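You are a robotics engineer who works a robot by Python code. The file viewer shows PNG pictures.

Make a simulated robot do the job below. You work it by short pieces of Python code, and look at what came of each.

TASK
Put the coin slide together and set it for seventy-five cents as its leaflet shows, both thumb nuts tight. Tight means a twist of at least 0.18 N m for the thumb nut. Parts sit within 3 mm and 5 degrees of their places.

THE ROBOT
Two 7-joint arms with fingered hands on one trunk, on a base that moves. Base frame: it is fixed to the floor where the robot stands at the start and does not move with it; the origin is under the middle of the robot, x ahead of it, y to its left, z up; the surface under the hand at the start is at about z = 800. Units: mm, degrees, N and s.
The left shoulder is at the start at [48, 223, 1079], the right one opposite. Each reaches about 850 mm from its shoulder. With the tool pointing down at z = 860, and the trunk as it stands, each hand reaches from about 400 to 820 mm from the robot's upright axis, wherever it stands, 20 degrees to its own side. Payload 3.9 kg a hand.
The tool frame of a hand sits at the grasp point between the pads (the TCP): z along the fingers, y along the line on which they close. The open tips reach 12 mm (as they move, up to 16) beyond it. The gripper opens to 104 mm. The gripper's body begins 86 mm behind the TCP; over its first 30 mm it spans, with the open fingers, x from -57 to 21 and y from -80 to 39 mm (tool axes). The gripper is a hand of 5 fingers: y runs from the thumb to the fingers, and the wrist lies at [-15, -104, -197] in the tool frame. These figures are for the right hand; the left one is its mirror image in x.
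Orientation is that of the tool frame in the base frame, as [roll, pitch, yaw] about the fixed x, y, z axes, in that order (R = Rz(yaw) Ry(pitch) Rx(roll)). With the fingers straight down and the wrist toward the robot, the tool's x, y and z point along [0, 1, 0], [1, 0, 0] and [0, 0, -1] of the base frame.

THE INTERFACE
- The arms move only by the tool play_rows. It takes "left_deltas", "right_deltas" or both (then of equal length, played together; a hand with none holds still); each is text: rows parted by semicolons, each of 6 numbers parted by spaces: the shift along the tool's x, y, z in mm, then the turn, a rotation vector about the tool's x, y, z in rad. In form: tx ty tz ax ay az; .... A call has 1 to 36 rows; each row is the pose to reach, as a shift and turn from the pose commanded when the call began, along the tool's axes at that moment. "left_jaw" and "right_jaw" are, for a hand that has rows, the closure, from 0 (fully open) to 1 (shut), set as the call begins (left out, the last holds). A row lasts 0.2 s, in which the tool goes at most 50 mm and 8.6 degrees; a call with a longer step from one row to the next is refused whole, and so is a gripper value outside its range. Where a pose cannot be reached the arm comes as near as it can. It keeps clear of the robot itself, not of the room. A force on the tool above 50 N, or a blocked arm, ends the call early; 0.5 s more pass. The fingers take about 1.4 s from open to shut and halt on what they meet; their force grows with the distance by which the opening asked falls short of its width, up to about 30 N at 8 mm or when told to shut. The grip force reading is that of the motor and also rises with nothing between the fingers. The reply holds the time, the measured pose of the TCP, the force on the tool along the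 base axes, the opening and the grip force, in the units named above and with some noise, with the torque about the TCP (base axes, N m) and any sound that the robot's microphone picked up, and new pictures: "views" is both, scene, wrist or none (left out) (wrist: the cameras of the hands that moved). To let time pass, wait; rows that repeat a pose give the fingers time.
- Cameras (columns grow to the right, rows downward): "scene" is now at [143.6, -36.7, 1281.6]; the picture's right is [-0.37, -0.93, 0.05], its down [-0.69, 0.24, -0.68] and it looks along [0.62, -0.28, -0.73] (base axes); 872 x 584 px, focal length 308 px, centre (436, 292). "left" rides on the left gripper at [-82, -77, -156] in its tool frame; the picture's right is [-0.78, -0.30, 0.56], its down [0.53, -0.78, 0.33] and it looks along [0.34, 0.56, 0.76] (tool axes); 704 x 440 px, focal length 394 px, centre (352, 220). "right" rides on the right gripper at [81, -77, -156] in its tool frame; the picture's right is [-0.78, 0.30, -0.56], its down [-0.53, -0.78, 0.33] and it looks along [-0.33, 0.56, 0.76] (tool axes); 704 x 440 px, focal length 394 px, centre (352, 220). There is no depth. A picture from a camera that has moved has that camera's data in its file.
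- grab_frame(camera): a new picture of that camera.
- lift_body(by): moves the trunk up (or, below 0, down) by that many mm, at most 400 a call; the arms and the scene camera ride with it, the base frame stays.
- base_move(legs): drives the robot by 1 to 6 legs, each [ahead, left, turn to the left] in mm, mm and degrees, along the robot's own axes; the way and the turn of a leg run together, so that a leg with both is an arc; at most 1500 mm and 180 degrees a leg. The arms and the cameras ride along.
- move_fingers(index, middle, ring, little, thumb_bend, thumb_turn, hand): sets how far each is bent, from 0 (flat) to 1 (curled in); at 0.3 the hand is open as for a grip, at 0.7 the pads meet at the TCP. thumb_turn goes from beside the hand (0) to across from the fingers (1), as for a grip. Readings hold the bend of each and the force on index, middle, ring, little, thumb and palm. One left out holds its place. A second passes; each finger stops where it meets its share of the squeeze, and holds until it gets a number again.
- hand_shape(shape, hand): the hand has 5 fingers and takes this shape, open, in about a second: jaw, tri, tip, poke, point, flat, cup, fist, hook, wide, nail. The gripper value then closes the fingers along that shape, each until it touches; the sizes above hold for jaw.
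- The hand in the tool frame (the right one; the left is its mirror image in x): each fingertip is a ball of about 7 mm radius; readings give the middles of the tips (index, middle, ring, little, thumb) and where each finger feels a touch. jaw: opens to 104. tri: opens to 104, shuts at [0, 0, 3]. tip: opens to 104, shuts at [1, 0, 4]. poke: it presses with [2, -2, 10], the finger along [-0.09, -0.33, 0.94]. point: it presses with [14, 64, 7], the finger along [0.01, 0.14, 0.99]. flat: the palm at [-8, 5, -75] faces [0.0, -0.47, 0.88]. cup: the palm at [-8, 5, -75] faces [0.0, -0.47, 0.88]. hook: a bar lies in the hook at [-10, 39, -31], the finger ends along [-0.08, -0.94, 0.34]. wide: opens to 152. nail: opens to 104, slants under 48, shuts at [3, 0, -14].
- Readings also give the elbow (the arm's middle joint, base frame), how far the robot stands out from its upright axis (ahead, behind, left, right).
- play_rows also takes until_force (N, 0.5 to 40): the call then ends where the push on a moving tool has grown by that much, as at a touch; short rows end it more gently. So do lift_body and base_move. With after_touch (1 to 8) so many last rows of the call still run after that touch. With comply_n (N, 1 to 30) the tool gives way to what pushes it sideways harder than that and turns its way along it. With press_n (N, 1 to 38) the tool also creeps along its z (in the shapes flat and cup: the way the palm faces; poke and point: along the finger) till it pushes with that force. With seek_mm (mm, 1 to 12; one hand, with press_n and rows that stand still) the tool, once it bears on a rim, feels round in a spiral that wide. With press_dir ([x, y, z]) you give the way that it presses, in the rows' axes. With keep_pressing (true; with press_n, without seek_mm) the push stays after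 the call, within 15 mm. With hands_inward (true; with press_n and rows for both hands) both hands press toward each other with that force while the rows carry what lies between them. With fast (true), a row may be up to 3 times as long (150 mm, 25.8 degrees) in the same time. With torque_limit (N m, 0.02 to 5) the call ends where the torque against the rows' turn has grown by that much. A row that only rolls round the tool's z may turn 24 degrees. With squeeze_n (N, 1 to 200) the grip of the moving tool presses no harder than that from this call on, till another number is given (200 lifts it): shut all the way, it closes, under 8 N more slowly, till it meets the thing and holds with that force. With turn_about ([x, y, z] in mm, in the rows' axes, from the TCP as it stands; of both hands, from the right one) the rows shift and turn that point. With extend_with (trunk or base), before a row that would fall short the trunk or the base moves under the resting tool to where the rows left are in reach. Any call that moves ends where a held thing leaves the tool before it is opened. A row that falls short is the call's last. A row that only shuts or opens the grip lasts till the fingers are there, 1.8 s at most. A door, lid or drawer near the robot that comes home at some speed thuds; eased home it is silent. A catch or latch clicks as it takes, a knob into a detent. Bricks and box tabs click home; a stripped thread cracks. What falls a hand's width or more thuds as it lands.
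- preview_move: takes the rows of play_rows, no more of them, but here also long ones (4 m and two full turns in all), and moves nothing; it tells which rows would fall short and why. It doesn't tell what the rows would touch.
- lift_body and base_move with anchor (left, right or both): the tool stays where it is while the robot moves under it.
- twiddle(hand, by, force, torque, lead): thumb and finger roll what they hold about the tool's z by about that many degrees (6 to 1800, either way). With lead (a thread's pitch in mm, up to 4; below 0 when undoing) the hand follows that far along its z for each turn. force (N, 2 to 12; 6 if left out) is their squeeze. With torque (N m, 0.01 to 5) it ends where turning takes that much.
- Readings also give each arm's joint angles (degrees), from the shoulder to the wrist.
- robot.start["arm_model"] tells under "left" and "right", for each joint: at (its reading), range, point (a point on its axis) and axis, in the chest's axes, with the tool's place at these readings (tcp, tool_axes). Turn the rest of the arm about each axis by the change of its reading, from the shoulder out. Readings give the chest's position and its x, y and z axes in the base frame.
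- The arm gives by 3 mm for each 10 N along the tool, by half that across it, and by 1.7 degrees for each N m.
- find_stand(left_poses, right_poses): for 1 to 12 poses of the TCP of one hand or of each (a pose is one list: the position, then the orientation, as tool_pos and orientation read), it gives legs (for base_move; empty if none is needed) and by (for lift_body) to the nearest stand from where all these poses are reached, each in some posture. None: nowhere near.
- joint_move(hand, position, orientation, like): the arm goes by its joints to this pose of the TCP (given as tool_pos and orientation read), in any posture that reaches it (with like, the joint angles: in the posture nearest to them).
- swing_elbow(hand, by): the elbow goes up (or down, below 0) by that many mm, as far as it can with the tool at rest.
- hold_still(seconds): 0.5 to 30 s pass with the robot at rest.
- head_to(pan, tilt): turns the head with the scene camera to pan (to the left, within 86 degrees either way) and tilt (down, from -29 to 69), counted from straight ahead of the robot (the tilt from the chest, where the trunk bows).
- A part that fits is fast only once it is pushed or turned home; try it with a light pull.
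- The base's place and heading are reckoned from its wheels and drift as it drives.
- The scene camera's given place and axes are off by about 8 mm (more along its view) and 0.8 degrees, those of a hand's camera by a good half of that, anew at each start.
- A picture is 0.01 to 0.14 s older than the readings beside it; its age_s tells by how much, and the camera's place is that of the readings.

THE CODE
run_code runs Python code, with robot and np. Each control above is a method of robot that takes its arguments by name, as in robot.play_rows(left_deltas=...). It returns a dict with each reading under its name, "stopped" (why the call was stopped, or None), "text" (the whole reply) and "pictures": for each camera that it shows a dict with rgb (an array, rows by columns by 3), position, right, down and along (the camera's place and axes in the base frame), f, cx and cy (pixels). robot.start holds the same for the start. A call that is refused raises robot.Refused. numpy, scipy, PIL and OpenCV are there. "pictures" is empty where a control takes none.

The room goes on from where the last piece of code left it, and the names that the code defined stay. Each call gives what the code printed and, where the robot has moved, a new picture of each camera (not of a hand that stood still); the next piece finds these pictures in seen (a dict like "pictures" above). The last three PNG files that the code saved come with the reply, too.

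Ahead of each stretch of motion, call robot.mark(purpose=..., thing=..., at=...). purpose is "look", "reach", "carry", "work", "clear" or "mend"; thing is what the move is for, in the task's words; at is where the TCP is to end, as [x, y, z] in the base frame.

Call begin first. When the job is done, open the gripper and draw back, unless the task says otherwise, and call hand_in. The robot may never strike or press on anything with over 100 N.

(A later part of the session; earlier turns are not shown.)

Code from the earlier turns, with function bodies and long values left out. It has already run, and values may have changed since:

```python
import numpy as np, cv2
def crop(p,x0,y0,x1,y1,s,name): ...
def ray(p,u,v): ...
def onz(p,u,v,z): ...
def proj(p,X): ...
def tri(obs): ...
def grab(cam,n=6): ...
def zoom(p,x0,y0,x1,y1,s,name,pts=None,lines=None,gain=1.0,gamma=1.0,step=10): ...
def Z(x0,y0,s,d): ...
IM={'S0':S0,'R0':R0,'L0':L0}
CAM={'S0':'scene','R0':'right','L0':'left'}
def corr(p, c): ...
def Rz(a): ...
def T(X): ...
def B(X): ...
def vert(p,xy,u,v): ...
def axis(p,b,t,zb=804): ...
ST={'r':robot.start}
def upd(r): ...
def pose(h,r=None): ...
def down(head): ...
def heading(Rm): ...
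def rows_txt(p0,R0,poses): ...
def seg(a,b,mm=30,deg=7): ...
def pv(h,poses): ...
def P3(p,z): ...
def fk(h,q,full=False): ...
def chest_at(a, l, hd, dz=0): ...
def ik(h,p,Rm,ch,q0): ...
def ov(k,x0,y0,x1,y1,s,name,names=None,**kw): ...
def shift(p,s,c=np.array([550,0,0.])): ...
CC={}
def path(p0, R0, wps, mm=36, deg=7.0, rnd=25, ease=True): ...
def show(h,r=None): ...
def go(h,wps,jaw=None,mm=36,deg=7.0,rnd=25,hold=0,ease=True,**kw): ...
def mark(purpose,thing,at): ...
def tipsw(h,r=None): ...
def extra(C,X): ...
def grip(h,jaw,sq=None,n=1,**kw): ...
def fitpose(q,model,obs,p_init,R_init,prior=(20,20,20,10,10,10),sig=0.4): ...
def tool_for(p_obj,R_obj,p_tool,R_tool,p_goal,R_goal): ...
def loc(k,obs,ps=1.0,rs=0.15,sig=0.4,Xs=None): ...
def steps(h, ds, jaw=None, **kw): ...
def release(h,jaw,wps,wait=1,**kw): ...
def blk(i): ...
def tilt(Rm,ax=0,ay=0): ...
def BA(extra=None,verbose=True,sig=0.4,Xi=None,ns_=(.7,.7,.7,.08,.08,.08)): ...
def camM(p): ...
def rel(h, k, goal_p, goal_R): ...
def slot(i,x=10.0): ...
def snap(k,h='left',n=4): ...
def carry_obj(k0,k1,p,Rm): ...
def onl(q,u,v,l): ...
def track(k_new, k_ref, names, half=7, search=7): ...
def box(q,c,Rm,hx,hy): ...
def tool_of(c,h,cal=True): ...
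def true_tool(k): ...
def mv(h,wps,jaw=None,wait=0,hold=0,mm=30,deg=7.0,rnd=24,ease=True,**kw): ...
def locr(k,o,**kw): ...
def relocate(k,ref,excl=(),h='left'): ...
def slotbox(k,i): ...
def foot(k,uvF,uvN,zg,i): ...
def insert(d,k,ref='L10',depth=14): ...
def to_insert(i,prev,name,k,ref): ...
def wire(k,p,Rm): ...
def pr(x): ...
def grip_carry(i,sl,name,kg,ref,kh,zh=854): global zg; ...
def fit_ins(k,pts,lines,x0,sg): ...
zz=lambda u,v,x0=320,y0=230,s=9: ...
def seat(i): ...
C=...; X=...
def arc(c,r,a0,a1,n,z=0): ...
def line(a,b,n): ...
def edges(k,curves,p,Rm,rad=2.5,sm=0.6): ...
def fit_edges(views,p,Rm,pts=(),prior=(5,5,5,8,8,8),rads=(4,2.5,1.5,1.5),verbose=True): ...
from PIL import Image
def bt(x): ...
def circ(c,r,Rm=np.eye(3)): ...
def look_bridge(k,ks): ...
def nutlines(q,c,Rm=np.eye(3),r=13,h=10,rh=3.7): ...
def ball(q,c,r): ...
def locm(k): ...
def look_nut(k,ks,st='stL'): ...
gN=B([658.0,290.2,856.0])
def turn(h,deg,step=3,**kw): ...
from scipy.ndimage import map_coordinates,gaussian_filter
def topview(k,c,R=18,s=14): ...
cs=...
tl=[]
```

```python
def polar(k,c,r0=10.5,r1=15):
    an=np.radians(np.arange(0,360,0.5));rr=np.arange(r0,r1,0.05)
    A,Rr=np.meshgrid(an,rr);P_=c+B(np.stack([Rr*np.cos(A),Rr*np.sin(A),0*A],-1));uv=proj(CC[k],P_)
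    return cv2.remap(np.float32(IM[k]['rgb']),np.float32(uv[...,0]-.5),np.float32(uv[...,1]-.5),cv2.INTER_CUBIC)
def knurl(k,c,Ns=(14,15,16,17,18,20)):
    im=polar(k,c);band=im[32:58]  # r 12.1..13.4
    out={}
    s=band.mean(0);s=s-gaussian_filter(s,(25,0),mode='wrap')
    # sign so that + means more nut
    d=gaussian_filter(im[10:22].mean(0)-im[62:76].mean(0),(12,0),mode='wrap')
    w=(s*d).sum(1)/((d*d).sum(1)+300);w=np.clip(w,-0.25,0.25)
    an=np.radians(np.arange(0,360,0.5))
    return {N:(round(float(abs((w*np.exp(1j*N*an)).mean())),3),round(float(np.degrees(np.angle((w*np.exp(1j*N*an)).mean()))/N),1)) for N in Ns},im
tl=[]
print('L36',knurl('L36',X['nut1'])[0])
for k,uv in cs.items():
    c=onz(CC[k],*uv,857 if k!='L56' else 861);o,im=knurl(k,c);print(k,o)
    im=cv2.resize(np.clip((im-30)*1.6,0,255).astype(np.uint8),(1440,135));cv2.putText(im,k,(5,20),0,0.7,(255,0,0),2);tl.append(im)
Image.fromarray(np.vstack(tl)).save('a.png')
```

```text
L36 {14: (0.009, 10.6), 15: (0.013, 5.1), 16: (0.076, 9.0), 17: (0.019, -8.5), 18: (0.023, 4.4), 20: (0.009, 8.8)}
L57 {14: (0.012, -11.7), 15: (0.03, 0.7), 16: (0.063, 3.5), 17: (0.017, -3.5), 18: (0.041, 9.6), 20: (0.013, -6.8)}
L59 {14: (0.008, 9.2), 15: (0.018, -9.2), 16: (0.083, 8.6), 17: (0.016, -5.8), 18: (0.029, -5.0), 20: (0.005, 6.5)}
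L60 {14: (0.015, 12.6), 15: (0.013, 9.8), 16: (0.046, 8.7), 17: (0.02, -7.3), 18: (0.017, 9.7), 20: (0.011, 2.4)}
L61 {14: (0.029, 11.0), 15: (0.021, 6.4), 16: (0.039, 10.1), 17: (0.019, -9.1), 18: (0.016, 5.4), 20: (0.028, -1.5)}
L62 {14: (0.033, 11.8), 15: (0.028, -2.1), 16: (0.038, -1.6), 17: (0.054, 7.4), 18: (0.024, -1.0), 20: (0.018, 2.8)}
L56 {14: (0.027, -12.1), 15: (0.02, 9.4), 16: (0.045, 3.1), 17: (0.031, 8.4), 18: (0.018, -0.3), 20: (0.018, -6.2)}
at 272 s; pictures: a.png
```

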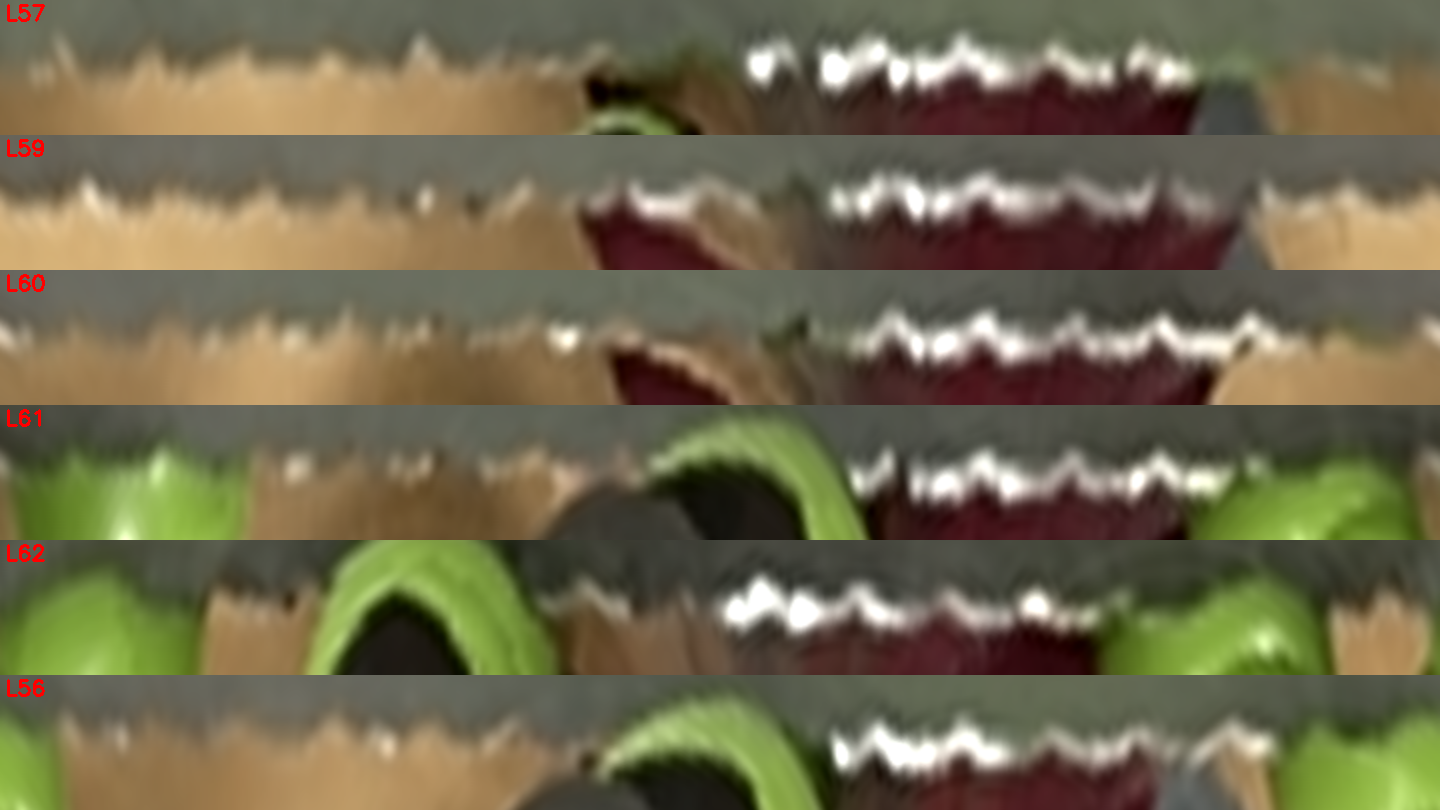

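```python
def rollrows(angs,dz=0): return '; '.join('0 0 %.2f 0 0 %.5f'%(dz,np.radians(a)) for a in angs)
r=upd(robot.play_rows(left_deltas=rollrows([0,0,0,-8,-22,-36,-45]),left_jaw=0.64));show('left')
look_nut('L63','S18')
c=onz(CC['L63'],357.8,291.5,857)
zoom(IM['L63'],315,235,425,345,9,'a.png',gamma=0.7,lines=nutlines(CC['L63'],B([657.8,290.4,857])))
print(knurl('L63',B([657.8,290.4,857]))[0])
```

```text
t 276.0 stopped None | T [658.7 288.9 856.9] head 10.19 rp [-180.0, 0.2] F [-0.3 -0.1 -0.9] Tq [0.0, -0.01, 0.01] w 38.1 gf 0.1
   ff [0.1, 0.1, 0.0, 0.0, 0.1, 0.0] bend [0.56, 0.56, 0.95, 0.96, 0.55, 1.0] tips [[-8.3, 26.4, 3.6], [8.8, 24.9, 2.8], [25.5, -7.0, -54.9], [35.7, -8.3, -61.9], [0.3, -26.9, 2.7]] q [71.0, 43.9, -58.5, 99.3, 42.2, -84.0, 55.7]
    ["left joints allow a turn about the tool's z of: [140.0, -130.0]"]
loc L63 [0.85, 2.28, 0.04, -0.04, 0.08, 0.04] rms 0.13 {}
['msFL', 'msFR', 'mpFR', 'mN01', 'mN12', 'mN45', 'stR']
tool [658.6 289.7 855.3] nut top by grip [659.9 290.1 856. ]
{14: (0.015, 2.8), 15: (0.017, -2.1), 16: (0.036, -1.3), 17: (0.026, -3.3), 18: (0.019, 7.6), 20: (0.031, -5.5)}
at 276 s; pictures: scene, left, b.png, a.png
```

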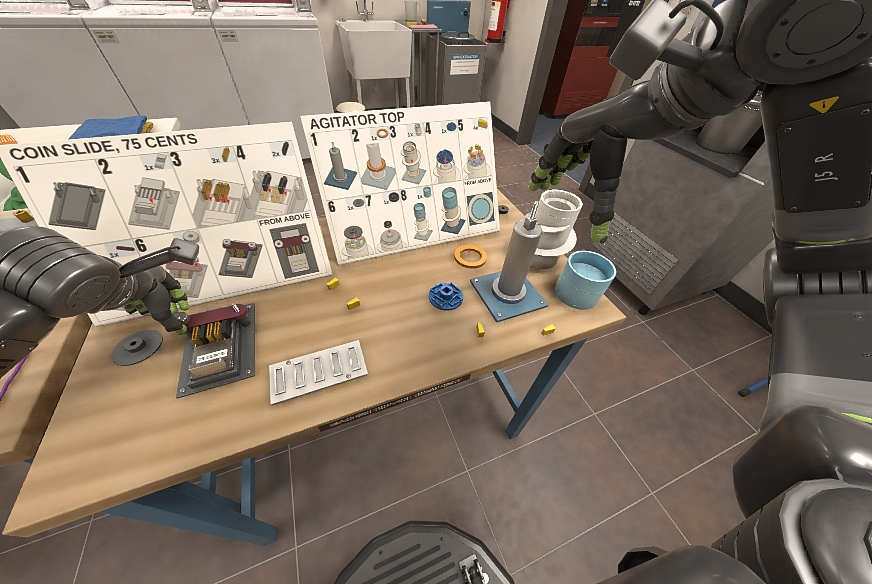

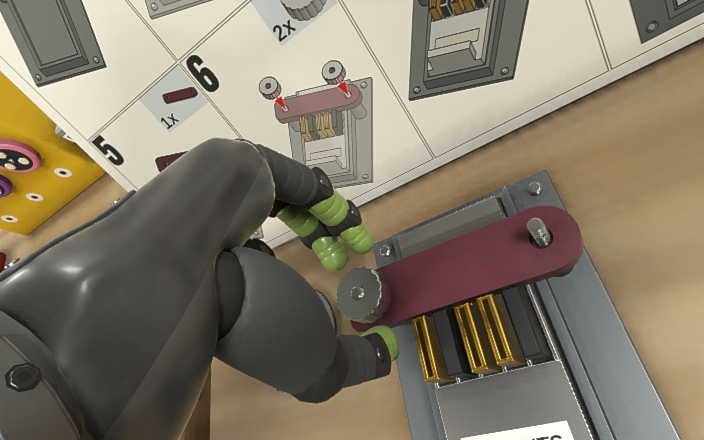

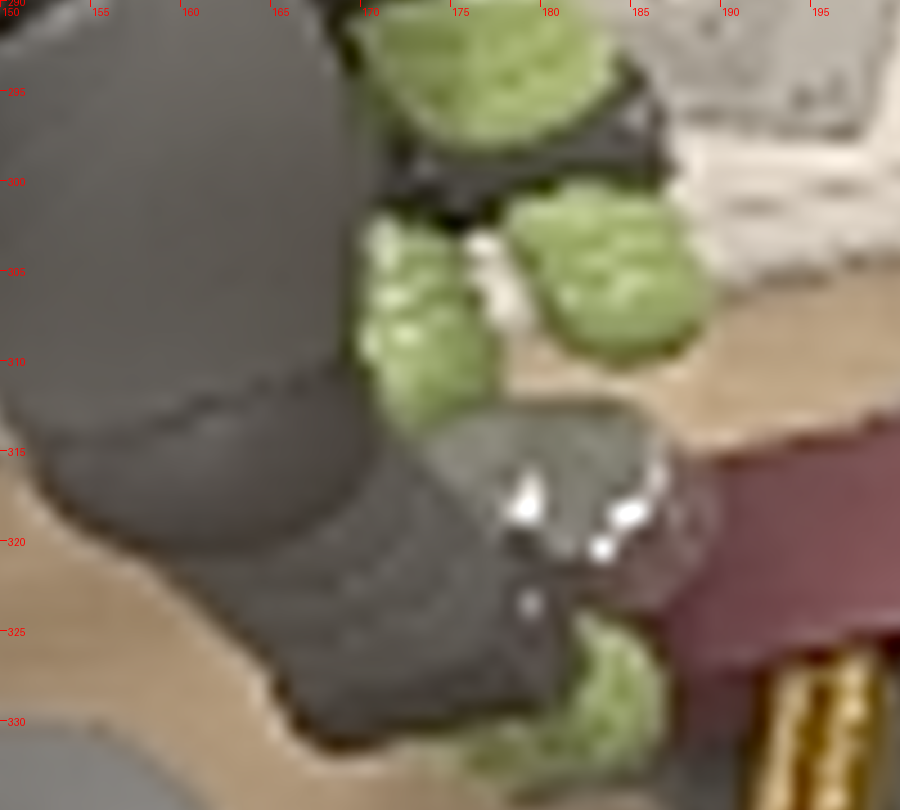

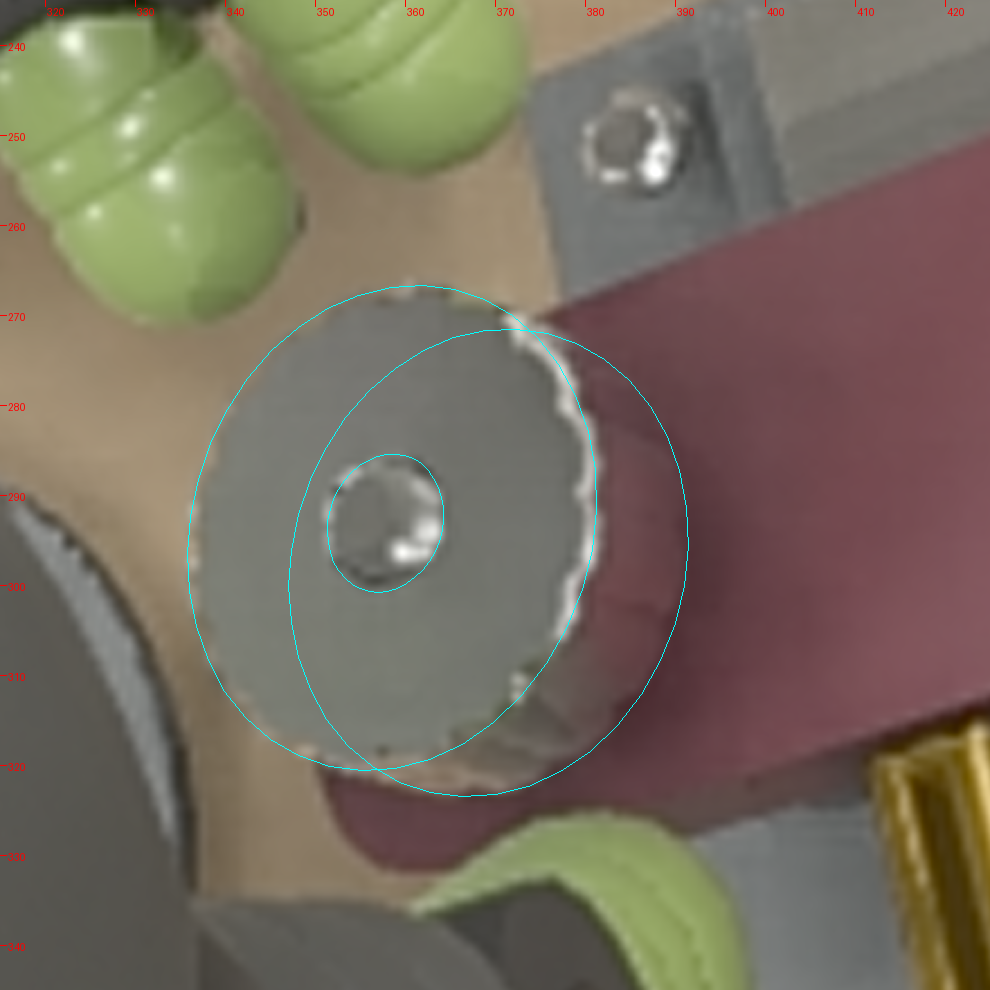

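```python
r=steps('left',[(-0.7,0.5,0)]*4,jaw=1.0,squeeze_n=16)
r=turn('left',36,9,torque_limit=0.22)
print(r['text'][-400:])
snap('L64','left',4)
pt,Rt=locm('L64');print(T(pt).round(1))
o,im=knurl('L64',B([657.8,290.4,857]));print(o)
o,im0=knurl('L63',B([657.8,290.4,857]))
Image.fromarray(np.vstack([cv2.resize(np.clip((i-30)*1.6,0,255).astype(np.uint8),(1440,135)) for i in (im0,im)])).save('b.png')
zoom(IM['L64'],315,235,425,345,9,'a.png',gamma=0.7,lines=nutlines(CC['L64'],B([657.8,290.4,857])))
```

```text
t 278.0 stopped None | T [659.9 288.5 857.5] head 9.99 rp [-180.0, 0.2] F [ 0.2 -0.6 -0.7] Tq [-0.01, -0.04, 0.05] w 18.7 gf 13.9
   ff [7.1, 4.1, 0.0, 0.0, 11.0, 0.0] bend [0.64, 0.64, 1.0, 1.0, 0.62, 1.0] tips [[-8.9, 14.5, 3.8], [9.5, 14.7, 2.8], [23.2, -6.5, -62.7], [35.5, -6.8, -68.0], [0.5, -17.8, 3.1]] q [70.9, 44.0, -58.4, 99.5, 42.3, -84.0, 55.6]
    ['left_mean force: [0.33, -0.4, -0.09]', 'left_touch: [[-6.3, 11.1, 3.8], [6.0, 11.4, 2.3], -, -, [0.9, -12.3, 2.7]]', 'right_mean force: [0.15, 0.09, -0.1]', "left joints allow a turn about the tool's z of: [140.0, -130.0]"]
t 279.3 stopped None | T [659.4 291.5 857.5] head -25.71 rp [-179.7, -0.3] F [ 1.6  2.  -0.3] Tq [0.0, 0.01, 0.24] w 18.3 gf 16.5
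   ff [8.8, 10.7, 0.0, 0.1, 16.1, 0.1] bend [0.63, 0.66, 1.0, 1.0, 0.62, 0.99] tips [[-8.0, 16.0, 3.8], [8.6, 13.9, 3.1], [25.4, -3.7, -65.2], [35.4, -6.4, -70.2], [-5.3, -16.7, 2.2]] q [71.3, 49.1, -57.2, 93.5, 65.7, -67.0, 12.5]
    ['left_touch: [[-7.0, 10.8, 4.0], [6.1, 9.3, 3.3], -, -, [-4.3, -13.0, 1.9]]', "left joints allow a turn about the tool's z of: [100.0, -170.0]"]
2, -132.5]
right_elbow: [51.4, -527.5, 1068.3]
left joints allow a turn about the tool's z of: [100.0, -170.0]
trunk travel left (down, up): [-205.0, 187.0]
robot x, y, heading: [85.0, 20.9, -24.7]
stands out: [646.0, 413.0, 538.0, 594.0]
chest position: [93.0, 17.4, 1086.9]
chest axes: [[0.9038, -0.4085, -0.1275], [0.4119, 0.9112, -0.0001], [0.1162, -0.0524, 0.9918]]
head pan, tilt: [-21.9, 40.0]
loc L64 [0.42, 0.88, -0.15, 0.08, 0.13, 0.25] rms 0.32 {}
['mpFR', 'mN12', 'mN23', 'mN34', 'mN45', 'mSlb2', 'Slb1', 'Slb3', 'Slb4']
[658.8 291.3 855.6]
{14: (0.033, -6.6), 15: (0.04, 8.4), 16: (0.026, -3.2), 17: (0.031, 10.2), 18: (0.016, 0.5), 20: (0.017, 5.1)}
at 279 s; pictures: scene, left, b.png, a.png
```

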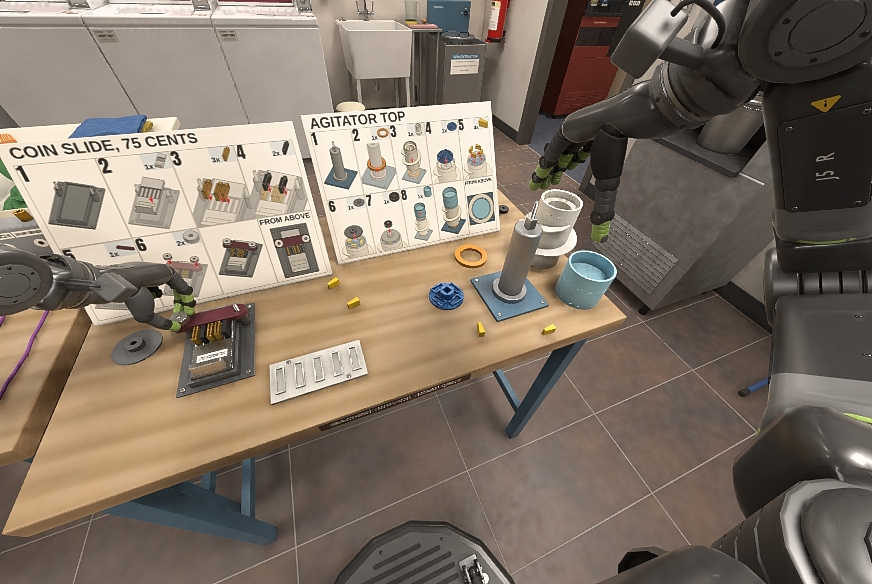

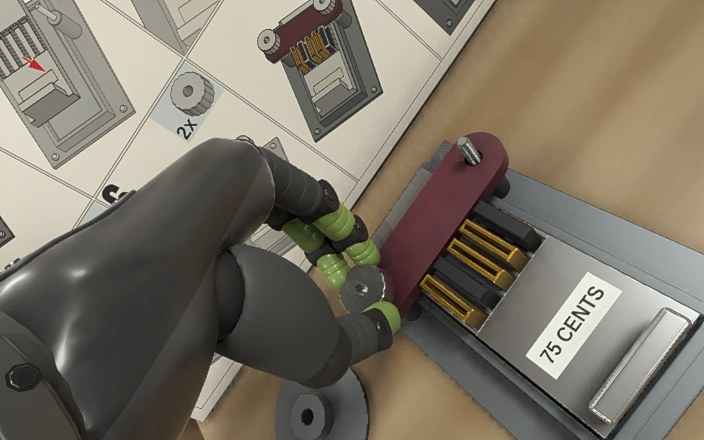

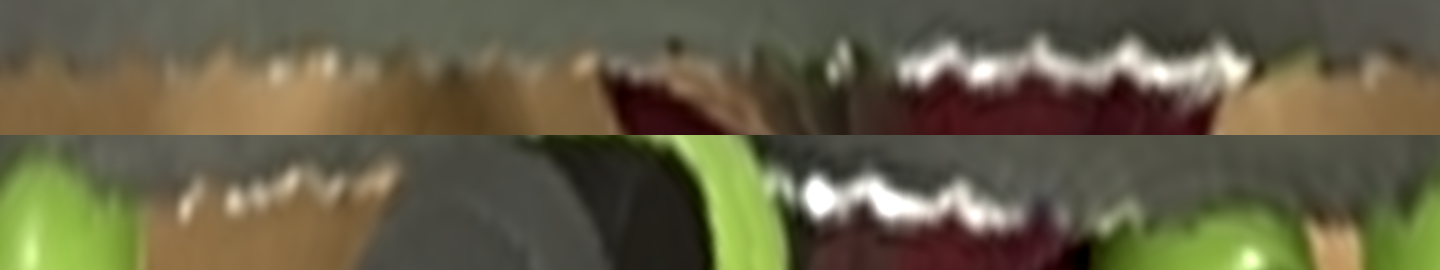

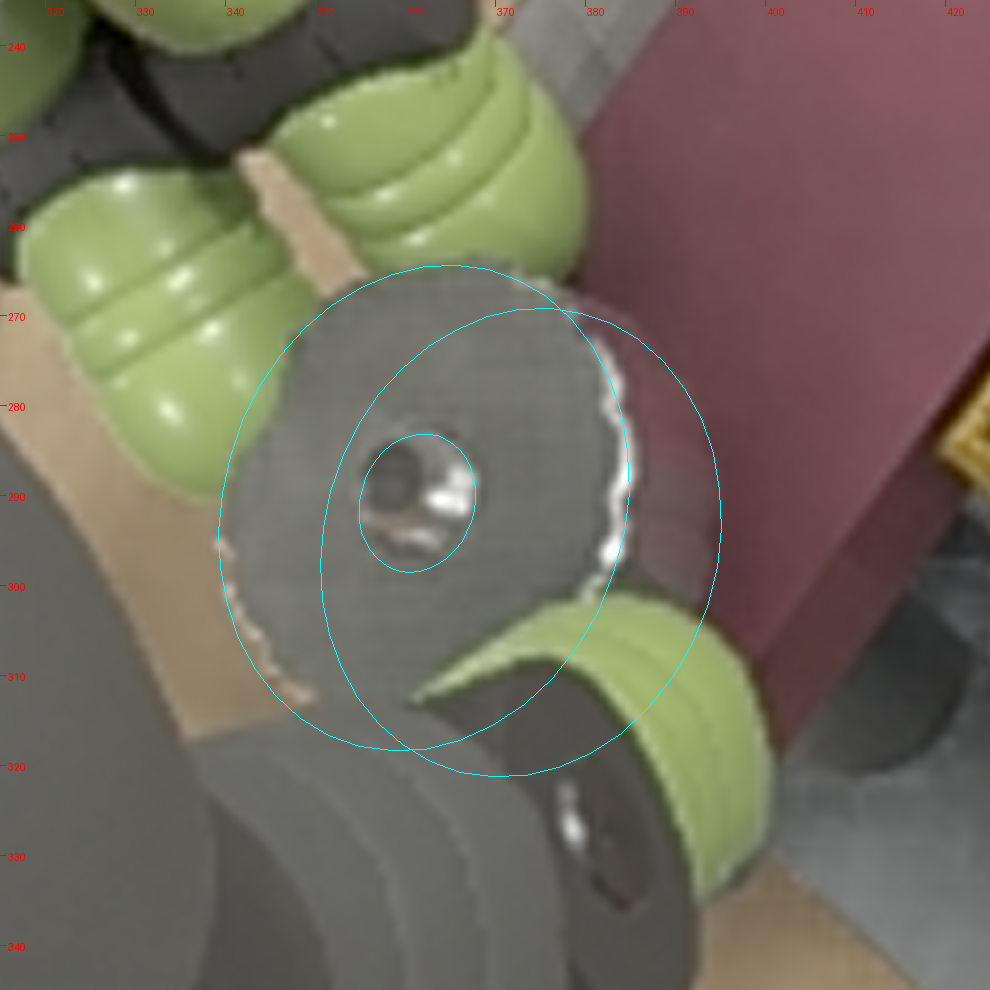

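```python
r=turn('left',10,10,torque_limit=0.08)
snap('L65','left',4)
pt,Rt=locm('L65');print(T(pt).round(1))
o,im=knurl('L65',B([657.8,290.4,857]));print(o)
o,im1=knurl('L64',B([657.8,290.4,857]))
Image.fromarray(np.vstack([cv2.resize(np.clip((i-30)*1.6,0,255).astype(np.uint8),(1440,135)) for i in (im0,im1,im)])).save('b.png')
zoom(IM['L65'],315,235,425,345,9,'a.png',gamma=0.7,lines=nutlines(CC['L65'],B([657.8,290.4,857])))
```

```text
t 280.2 stopped None | T [659.1 291.1 857.8] head -35.61 rp [-179.9, 0.0] F [ 2.1  4.7 -0.3] Tq [0.05, -0.06, 0.16] w 18.2 gf 16.5
   ff [8.9, 8.7, 0.0, 0.0, 12.8, 0.1] bend [0.63, 0.66, 1.0, 1.0, 0.61, 1.0] tips [[-8.0, 16.0, 3.8], [9.9, 13.3, 2.9], [25.4, -3.7, -65.2], [35.4, -6.4, -70.2], [-2.0, -17.8, 2.2]] q [71.4, 48.7, -56.1, 89.7, 73.9, -66.3, -1.9]
    ['left_touch: [[-5.8, 12.9, 3.7], [7.3, 10.9, 2.8], -, -, [-1.5, -13.0, 2.0]]', "left joints allow a turn about the tool's z of: [90.0, -180.0]"]
loc L65 [0.56, -0.45, -0.25, 0.04, 0.19, 0.08] rms 0.29 {}
['mpFR', 'mN12', 'mN34', 'mN45', 'mSlb2', 'Slb1', 'Slb3', 'Slb4']
[658.6 290.8 856. ]
{14: (0.04, 6.2), 15: (0.009, 1.3), 16: (0.019, -5.2), 17: (0.041, 9.3), 18: (0.017, -2.6), 20: (0.033, 2.0)}
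at 280 s; pictures: scene, left, b.png, a.png
```

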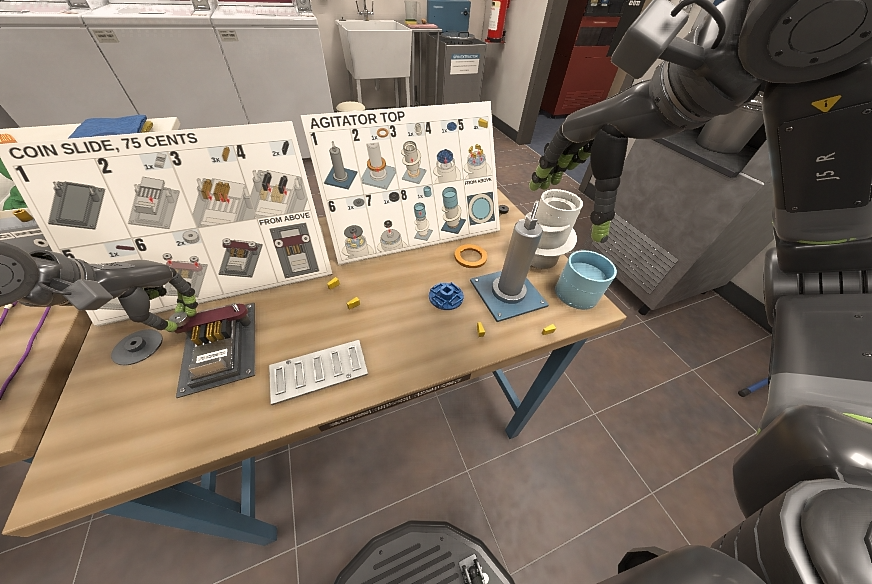

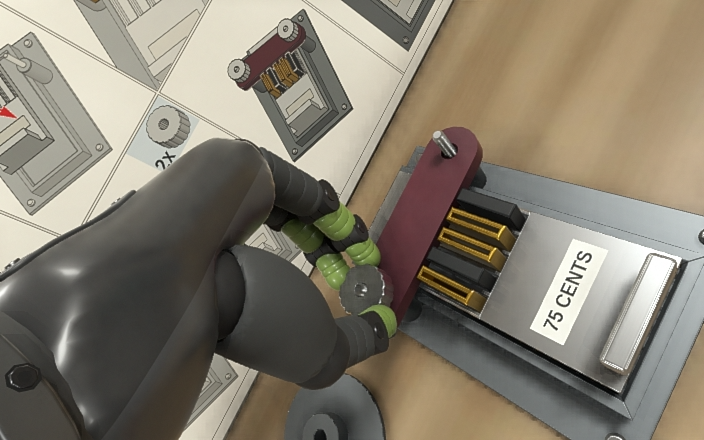

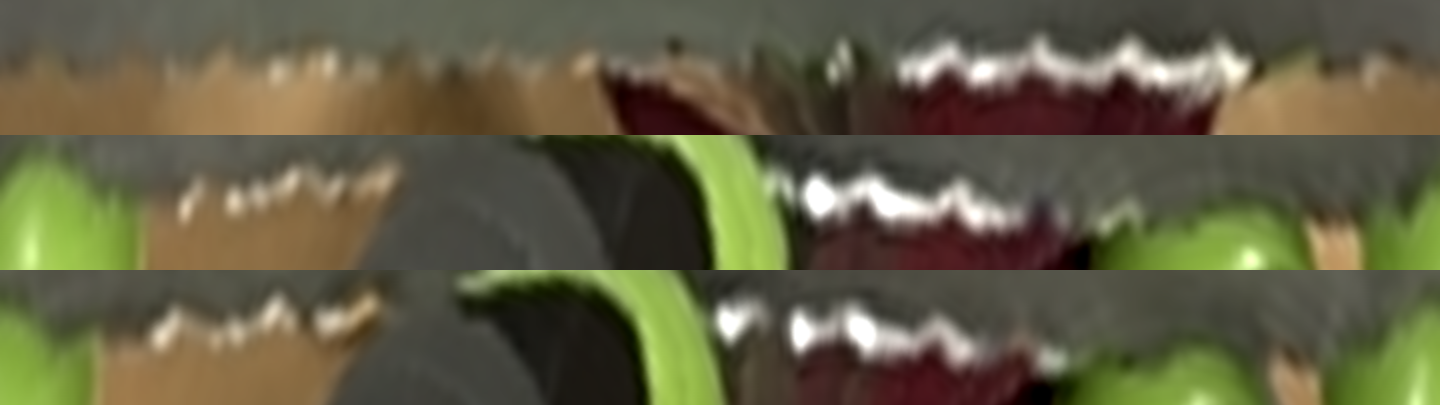

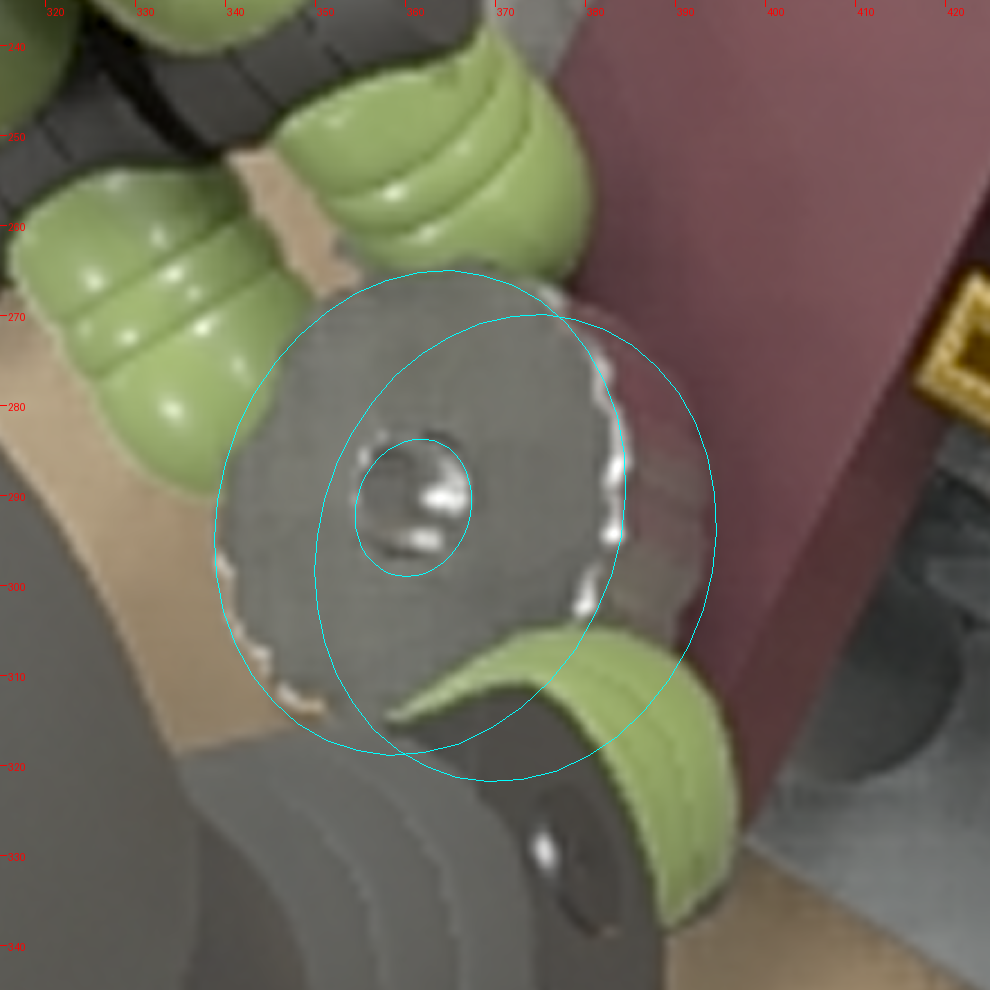

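```python
r=upd(robot.play_rows(left_deltas=rollrows([0,7,14]),left_jaw=1.0,squeeze_n=24,torque_limit=0.16));show('left')
snap('L66','left',2)
pt,Rt=locm('L66');print(T(pt).round(1))
o,im2=knurl('L66',B([657.8,290.4,857]));print(o)
Image.fromarray(np.vstack([cv2.resize(np.clip((i-30)*1.6,0,255).astype(np.uint8),(1440,135)) for i in (im0,im1,im,im2)])).save('b.png')
zoom(IM['L66'],315,235,425,345,9,'a.png',gamma=0.7,lines=nutlines(CC['L66'],B([657.8,290.4,857])))
```

```text
t 281.2 stopped None | T [663.9 289.8 860.5] head -49.72 rp [179.5, -0.4] F [12.9  0.3  2. ] Tq [-0.01, -0.1, 0.07] w 6.9 gf 24.1
   ff [13.2, 0.0, 0.0, 0.0, 0.0, 0.0] bend [0.64, 0.7, 1.0, 1.0, 0.67, 1.0] tips [[-7.9, 12.5, 5.8], [9.9, 8.2, 1.5], [25.4, -3.7, -65.2], [35.4, -6.4, -70.2], [9.9, -0.6, -3.1]] q [72.1, 46.8, -54.4, 83.1, 84.1, -68.5, -22.2]
    ['left_touch: [[-6.2, 9.3, 5.1], -, -, -, -]', "left joints allow a turn about the tool's z of: [80.0, -190.0]"]
loc L66 [0.56, -0.2, 0.38, 0.01, 0.18, 0.13] rms 0.44 {}
['mpFR', 'mN23', 'mN34', 'mN45', 'mSlb2', 'Slb1', 'Slb4']
[663.3 289.8 859.7]
{14: (0.008, -5.0), 15: (0.015, 3.2), 16: (0.028, -1.5), 17: (0.017, 7.5), 18: (0.015, -4.7), 20: (0.016, 4.9)}
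at 281 s; pictures: scene, left, b.png, a.png
```

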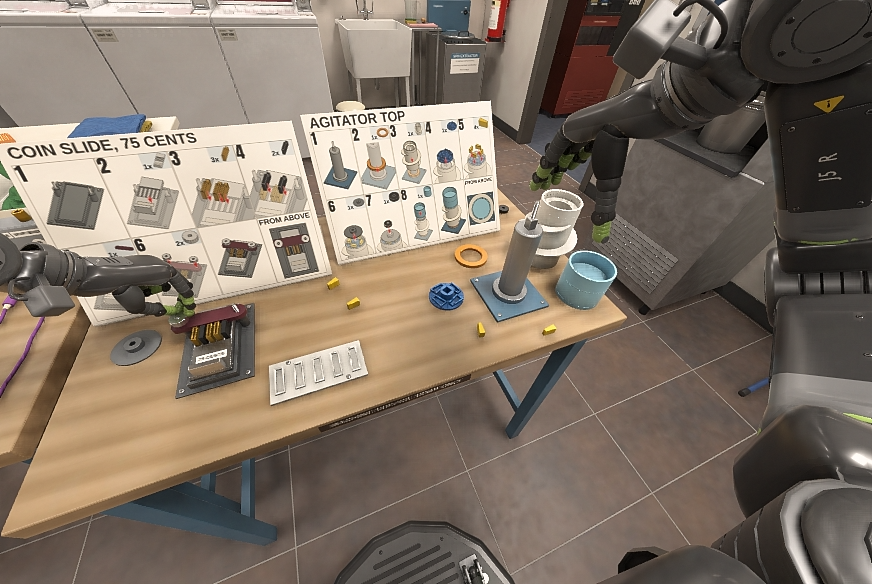

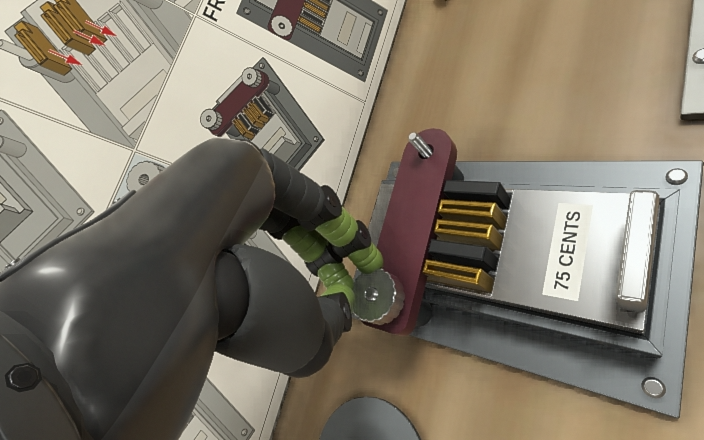

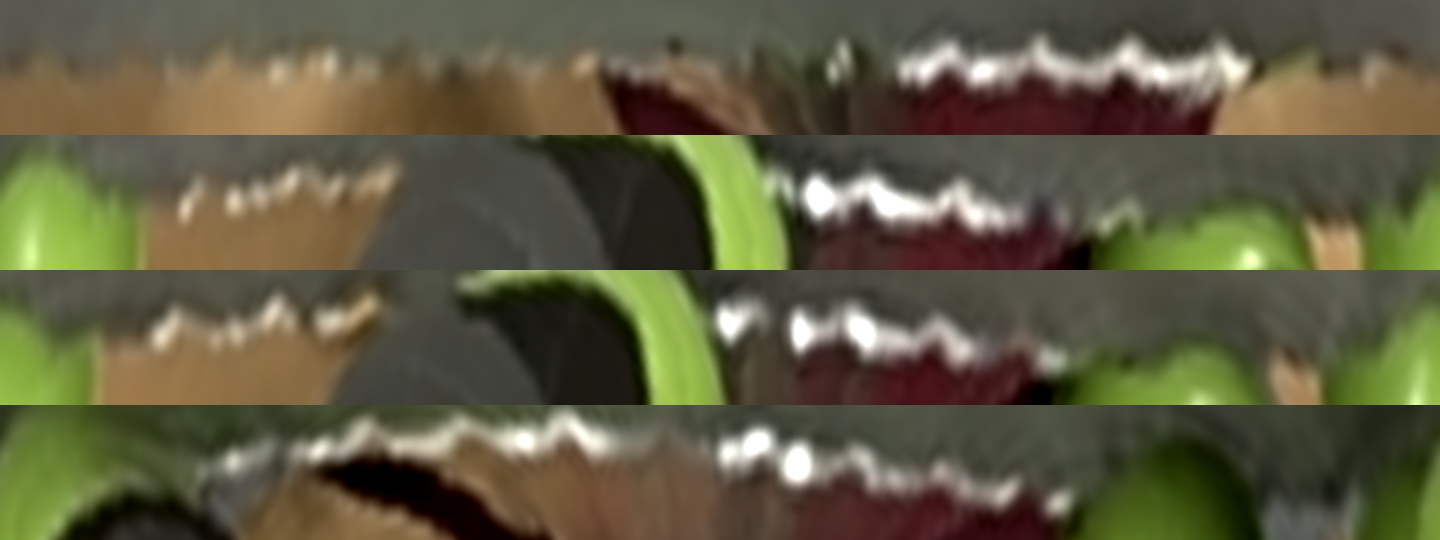

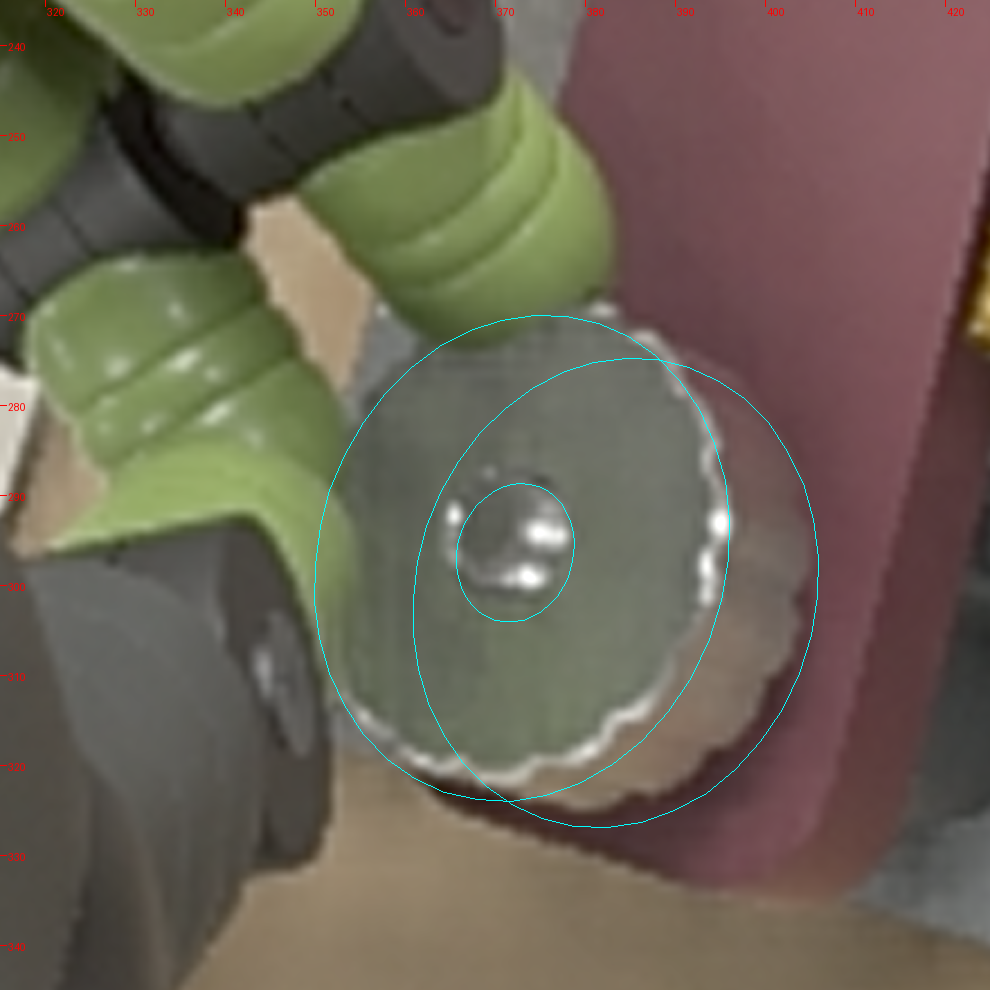

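```python
p,_=pose('left')
mark('clear','thumb nut',gN)
r=grip('left',0.58,n=1)
snap('L67','left',6)
pt,Rt=locm('L67');print(T(pt).round(1))
zoom(IM['L67'],315,235,425,345,9,'a.png',gamma=0.7,lines=nutlines(CC['L67'],B([657.8,290.4,857])))
```

```text
t 283.5 stopped None | T [663.  287.2 861.7] head -49.72 rp [179.5, -0.4] F [0.1 0.6 0.2] Tq [0.03, -0.01, 0.01] w 45.9 gf 0.0
   ff [0.0, 0.0, 0.0, 0.1, 0.0, 0.0] bend [0.53, 0.53, 0.95, 0.96, 0.52, 1.0] tips [[-9.3, 28.4, 4.2], [9.1, 29.1, 3.6], [25.4, -7.0, -54.9], [35.5, -7.8, -62.0], [-0.3, -31.2, 2.3]] q [72.2, 46.6, -54.3, 82.7, 84.1, -68.6, -22.5]
    ['left_mean force: [1.0, -3.46, 3.48]', 'right_mean force: [0.04, -0.04, -0.01]', "left joints allow a turn about the tool's z of: [80.0, -190.0]"]
loc L67 [0.08, 0.04, 0.17, 0.03, 0.18, 0.16] rms 0.32 {}
['mpFR', 'mN34', 'mN45', 'mSlb2', 'Slb1', 'Slb4']
[662.5 289.8 860.1]
at 283 s; pictures: scene, left, a.png
```

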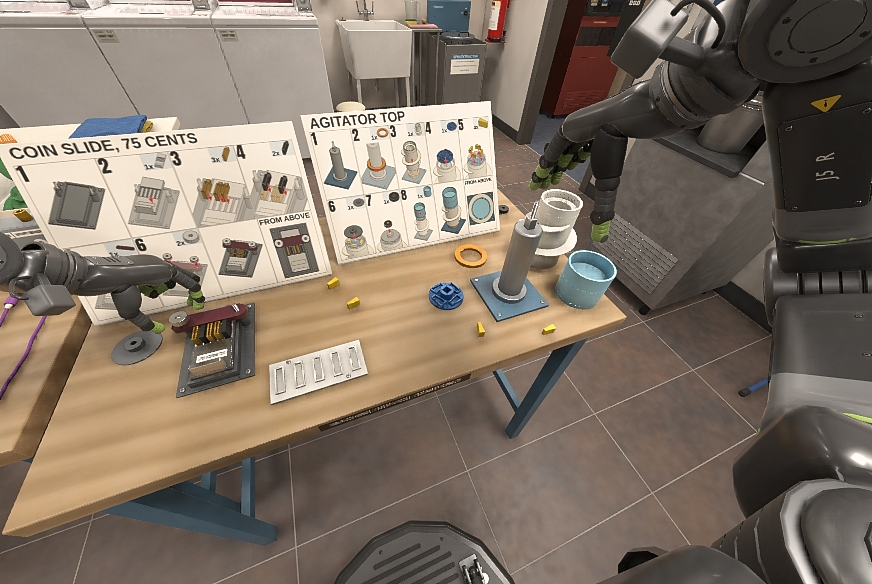

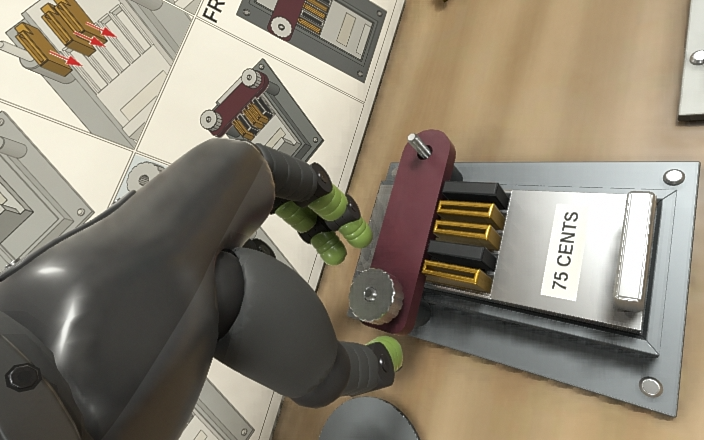

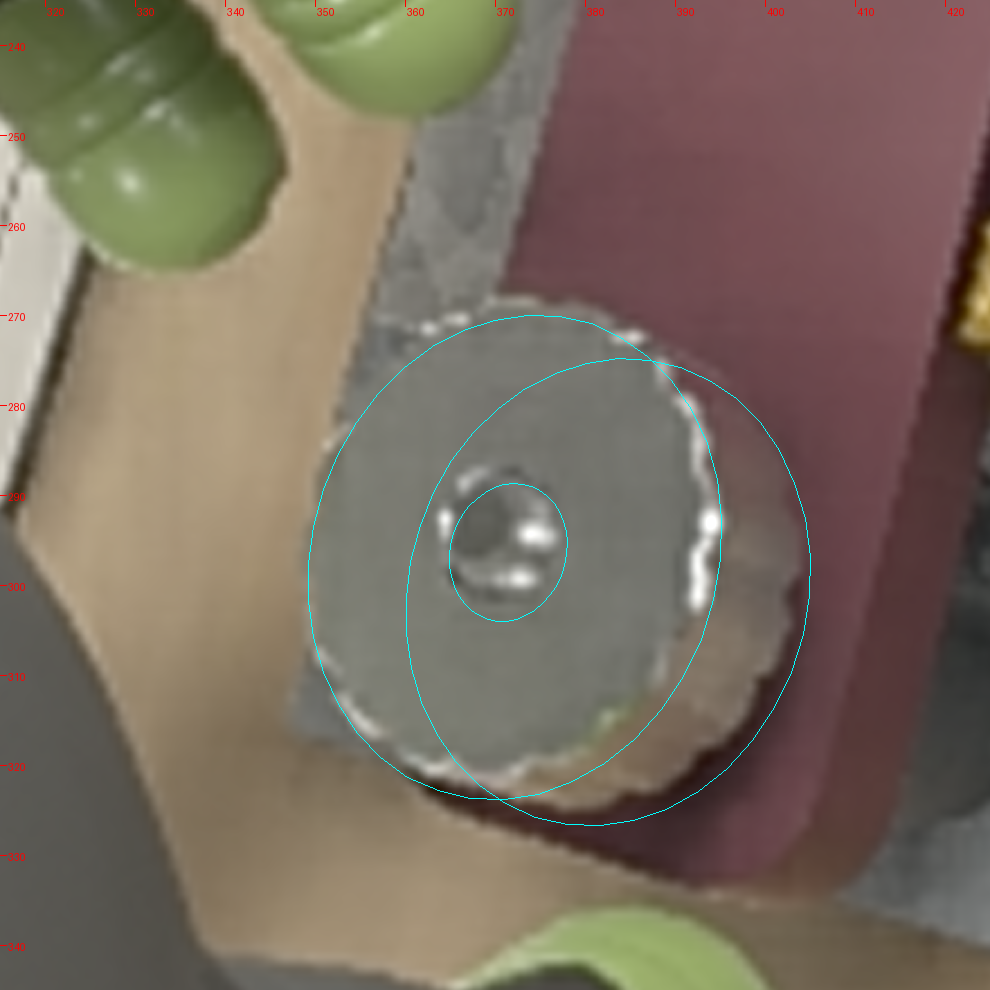

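```python
snap('R3','right',6);snap('S19','scene',6)
q=corr(IM['R3'],C['right'])
n2=B([772,-472,815]);print(proj(q,n2),T(q['position']).round(1))
Image.fromarray(np.clip(IM['R3']['rgb'],0,255).astype(np.uint8)).resize((1408,880),Image.BICUBIC).save('a.png')
for k in ('R0','R1','R2','S0','S1','S19'):
    qq=CC.get(k) or corr(IM[k],C[CAM[k]]);print(k,proj(qq,n2).round(1),T(qq['position']).round())
show('right')
zoom(IM['S19'],420,150,660,350,5,'b.png',pts=[proj(corr(IM['S19'],C['scene']),n2)])
```

```text
[419.6 222.1] [ 386.6 -175.2 1241.8]
R0 [498.7 395.6] [ 382.  -79. 1242.]
R1 [419.8 221.3] [ 387. -176. 1242.]
R2 [419.3 221. ] [ 386. -176. 1240.]
S0 [641.4 247.8] [ 143.   28. 1279.]
S1 [523.5 220.2] [ 213.   20. 1279.]
S19 [523.1 223.1] [ 210.   21. 1284.]
t 283.5 stopped None | T [ 459.8 -255.2 1087.9] head 0.09 rp [-179.9, 0.0] F [ 0.6  0.5 -0.3] Tq [0.03, 0.03, 0.01] w 103.7 gf 0.0
   ff [0.0, 0.1, 0.0, 0.0, 0.1, 0.0] bend [0.3, 0.3, 0.3, 0.3, 0.3, 0.97] tips [[6.4, 57.2, 3.5], [-11.2, 58.9, 4.2], [-28.1, 59.5, 0.0], [-43.7, 57.1, -19.1], [0.1, -59.7, 1.8]] q [84.5, 64.4, -26.6, 124.6, -97.4, 114.2, -132.5]
    ['left_mean force: [1.0, -3.46, 3.48]', 'right_mean force: [0.04, -0.04, -0.01]', "left joints allow a turn about the tool's z of: [80.0, -190.0]"]
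at 283 s; pictures: a.png, b.png
```

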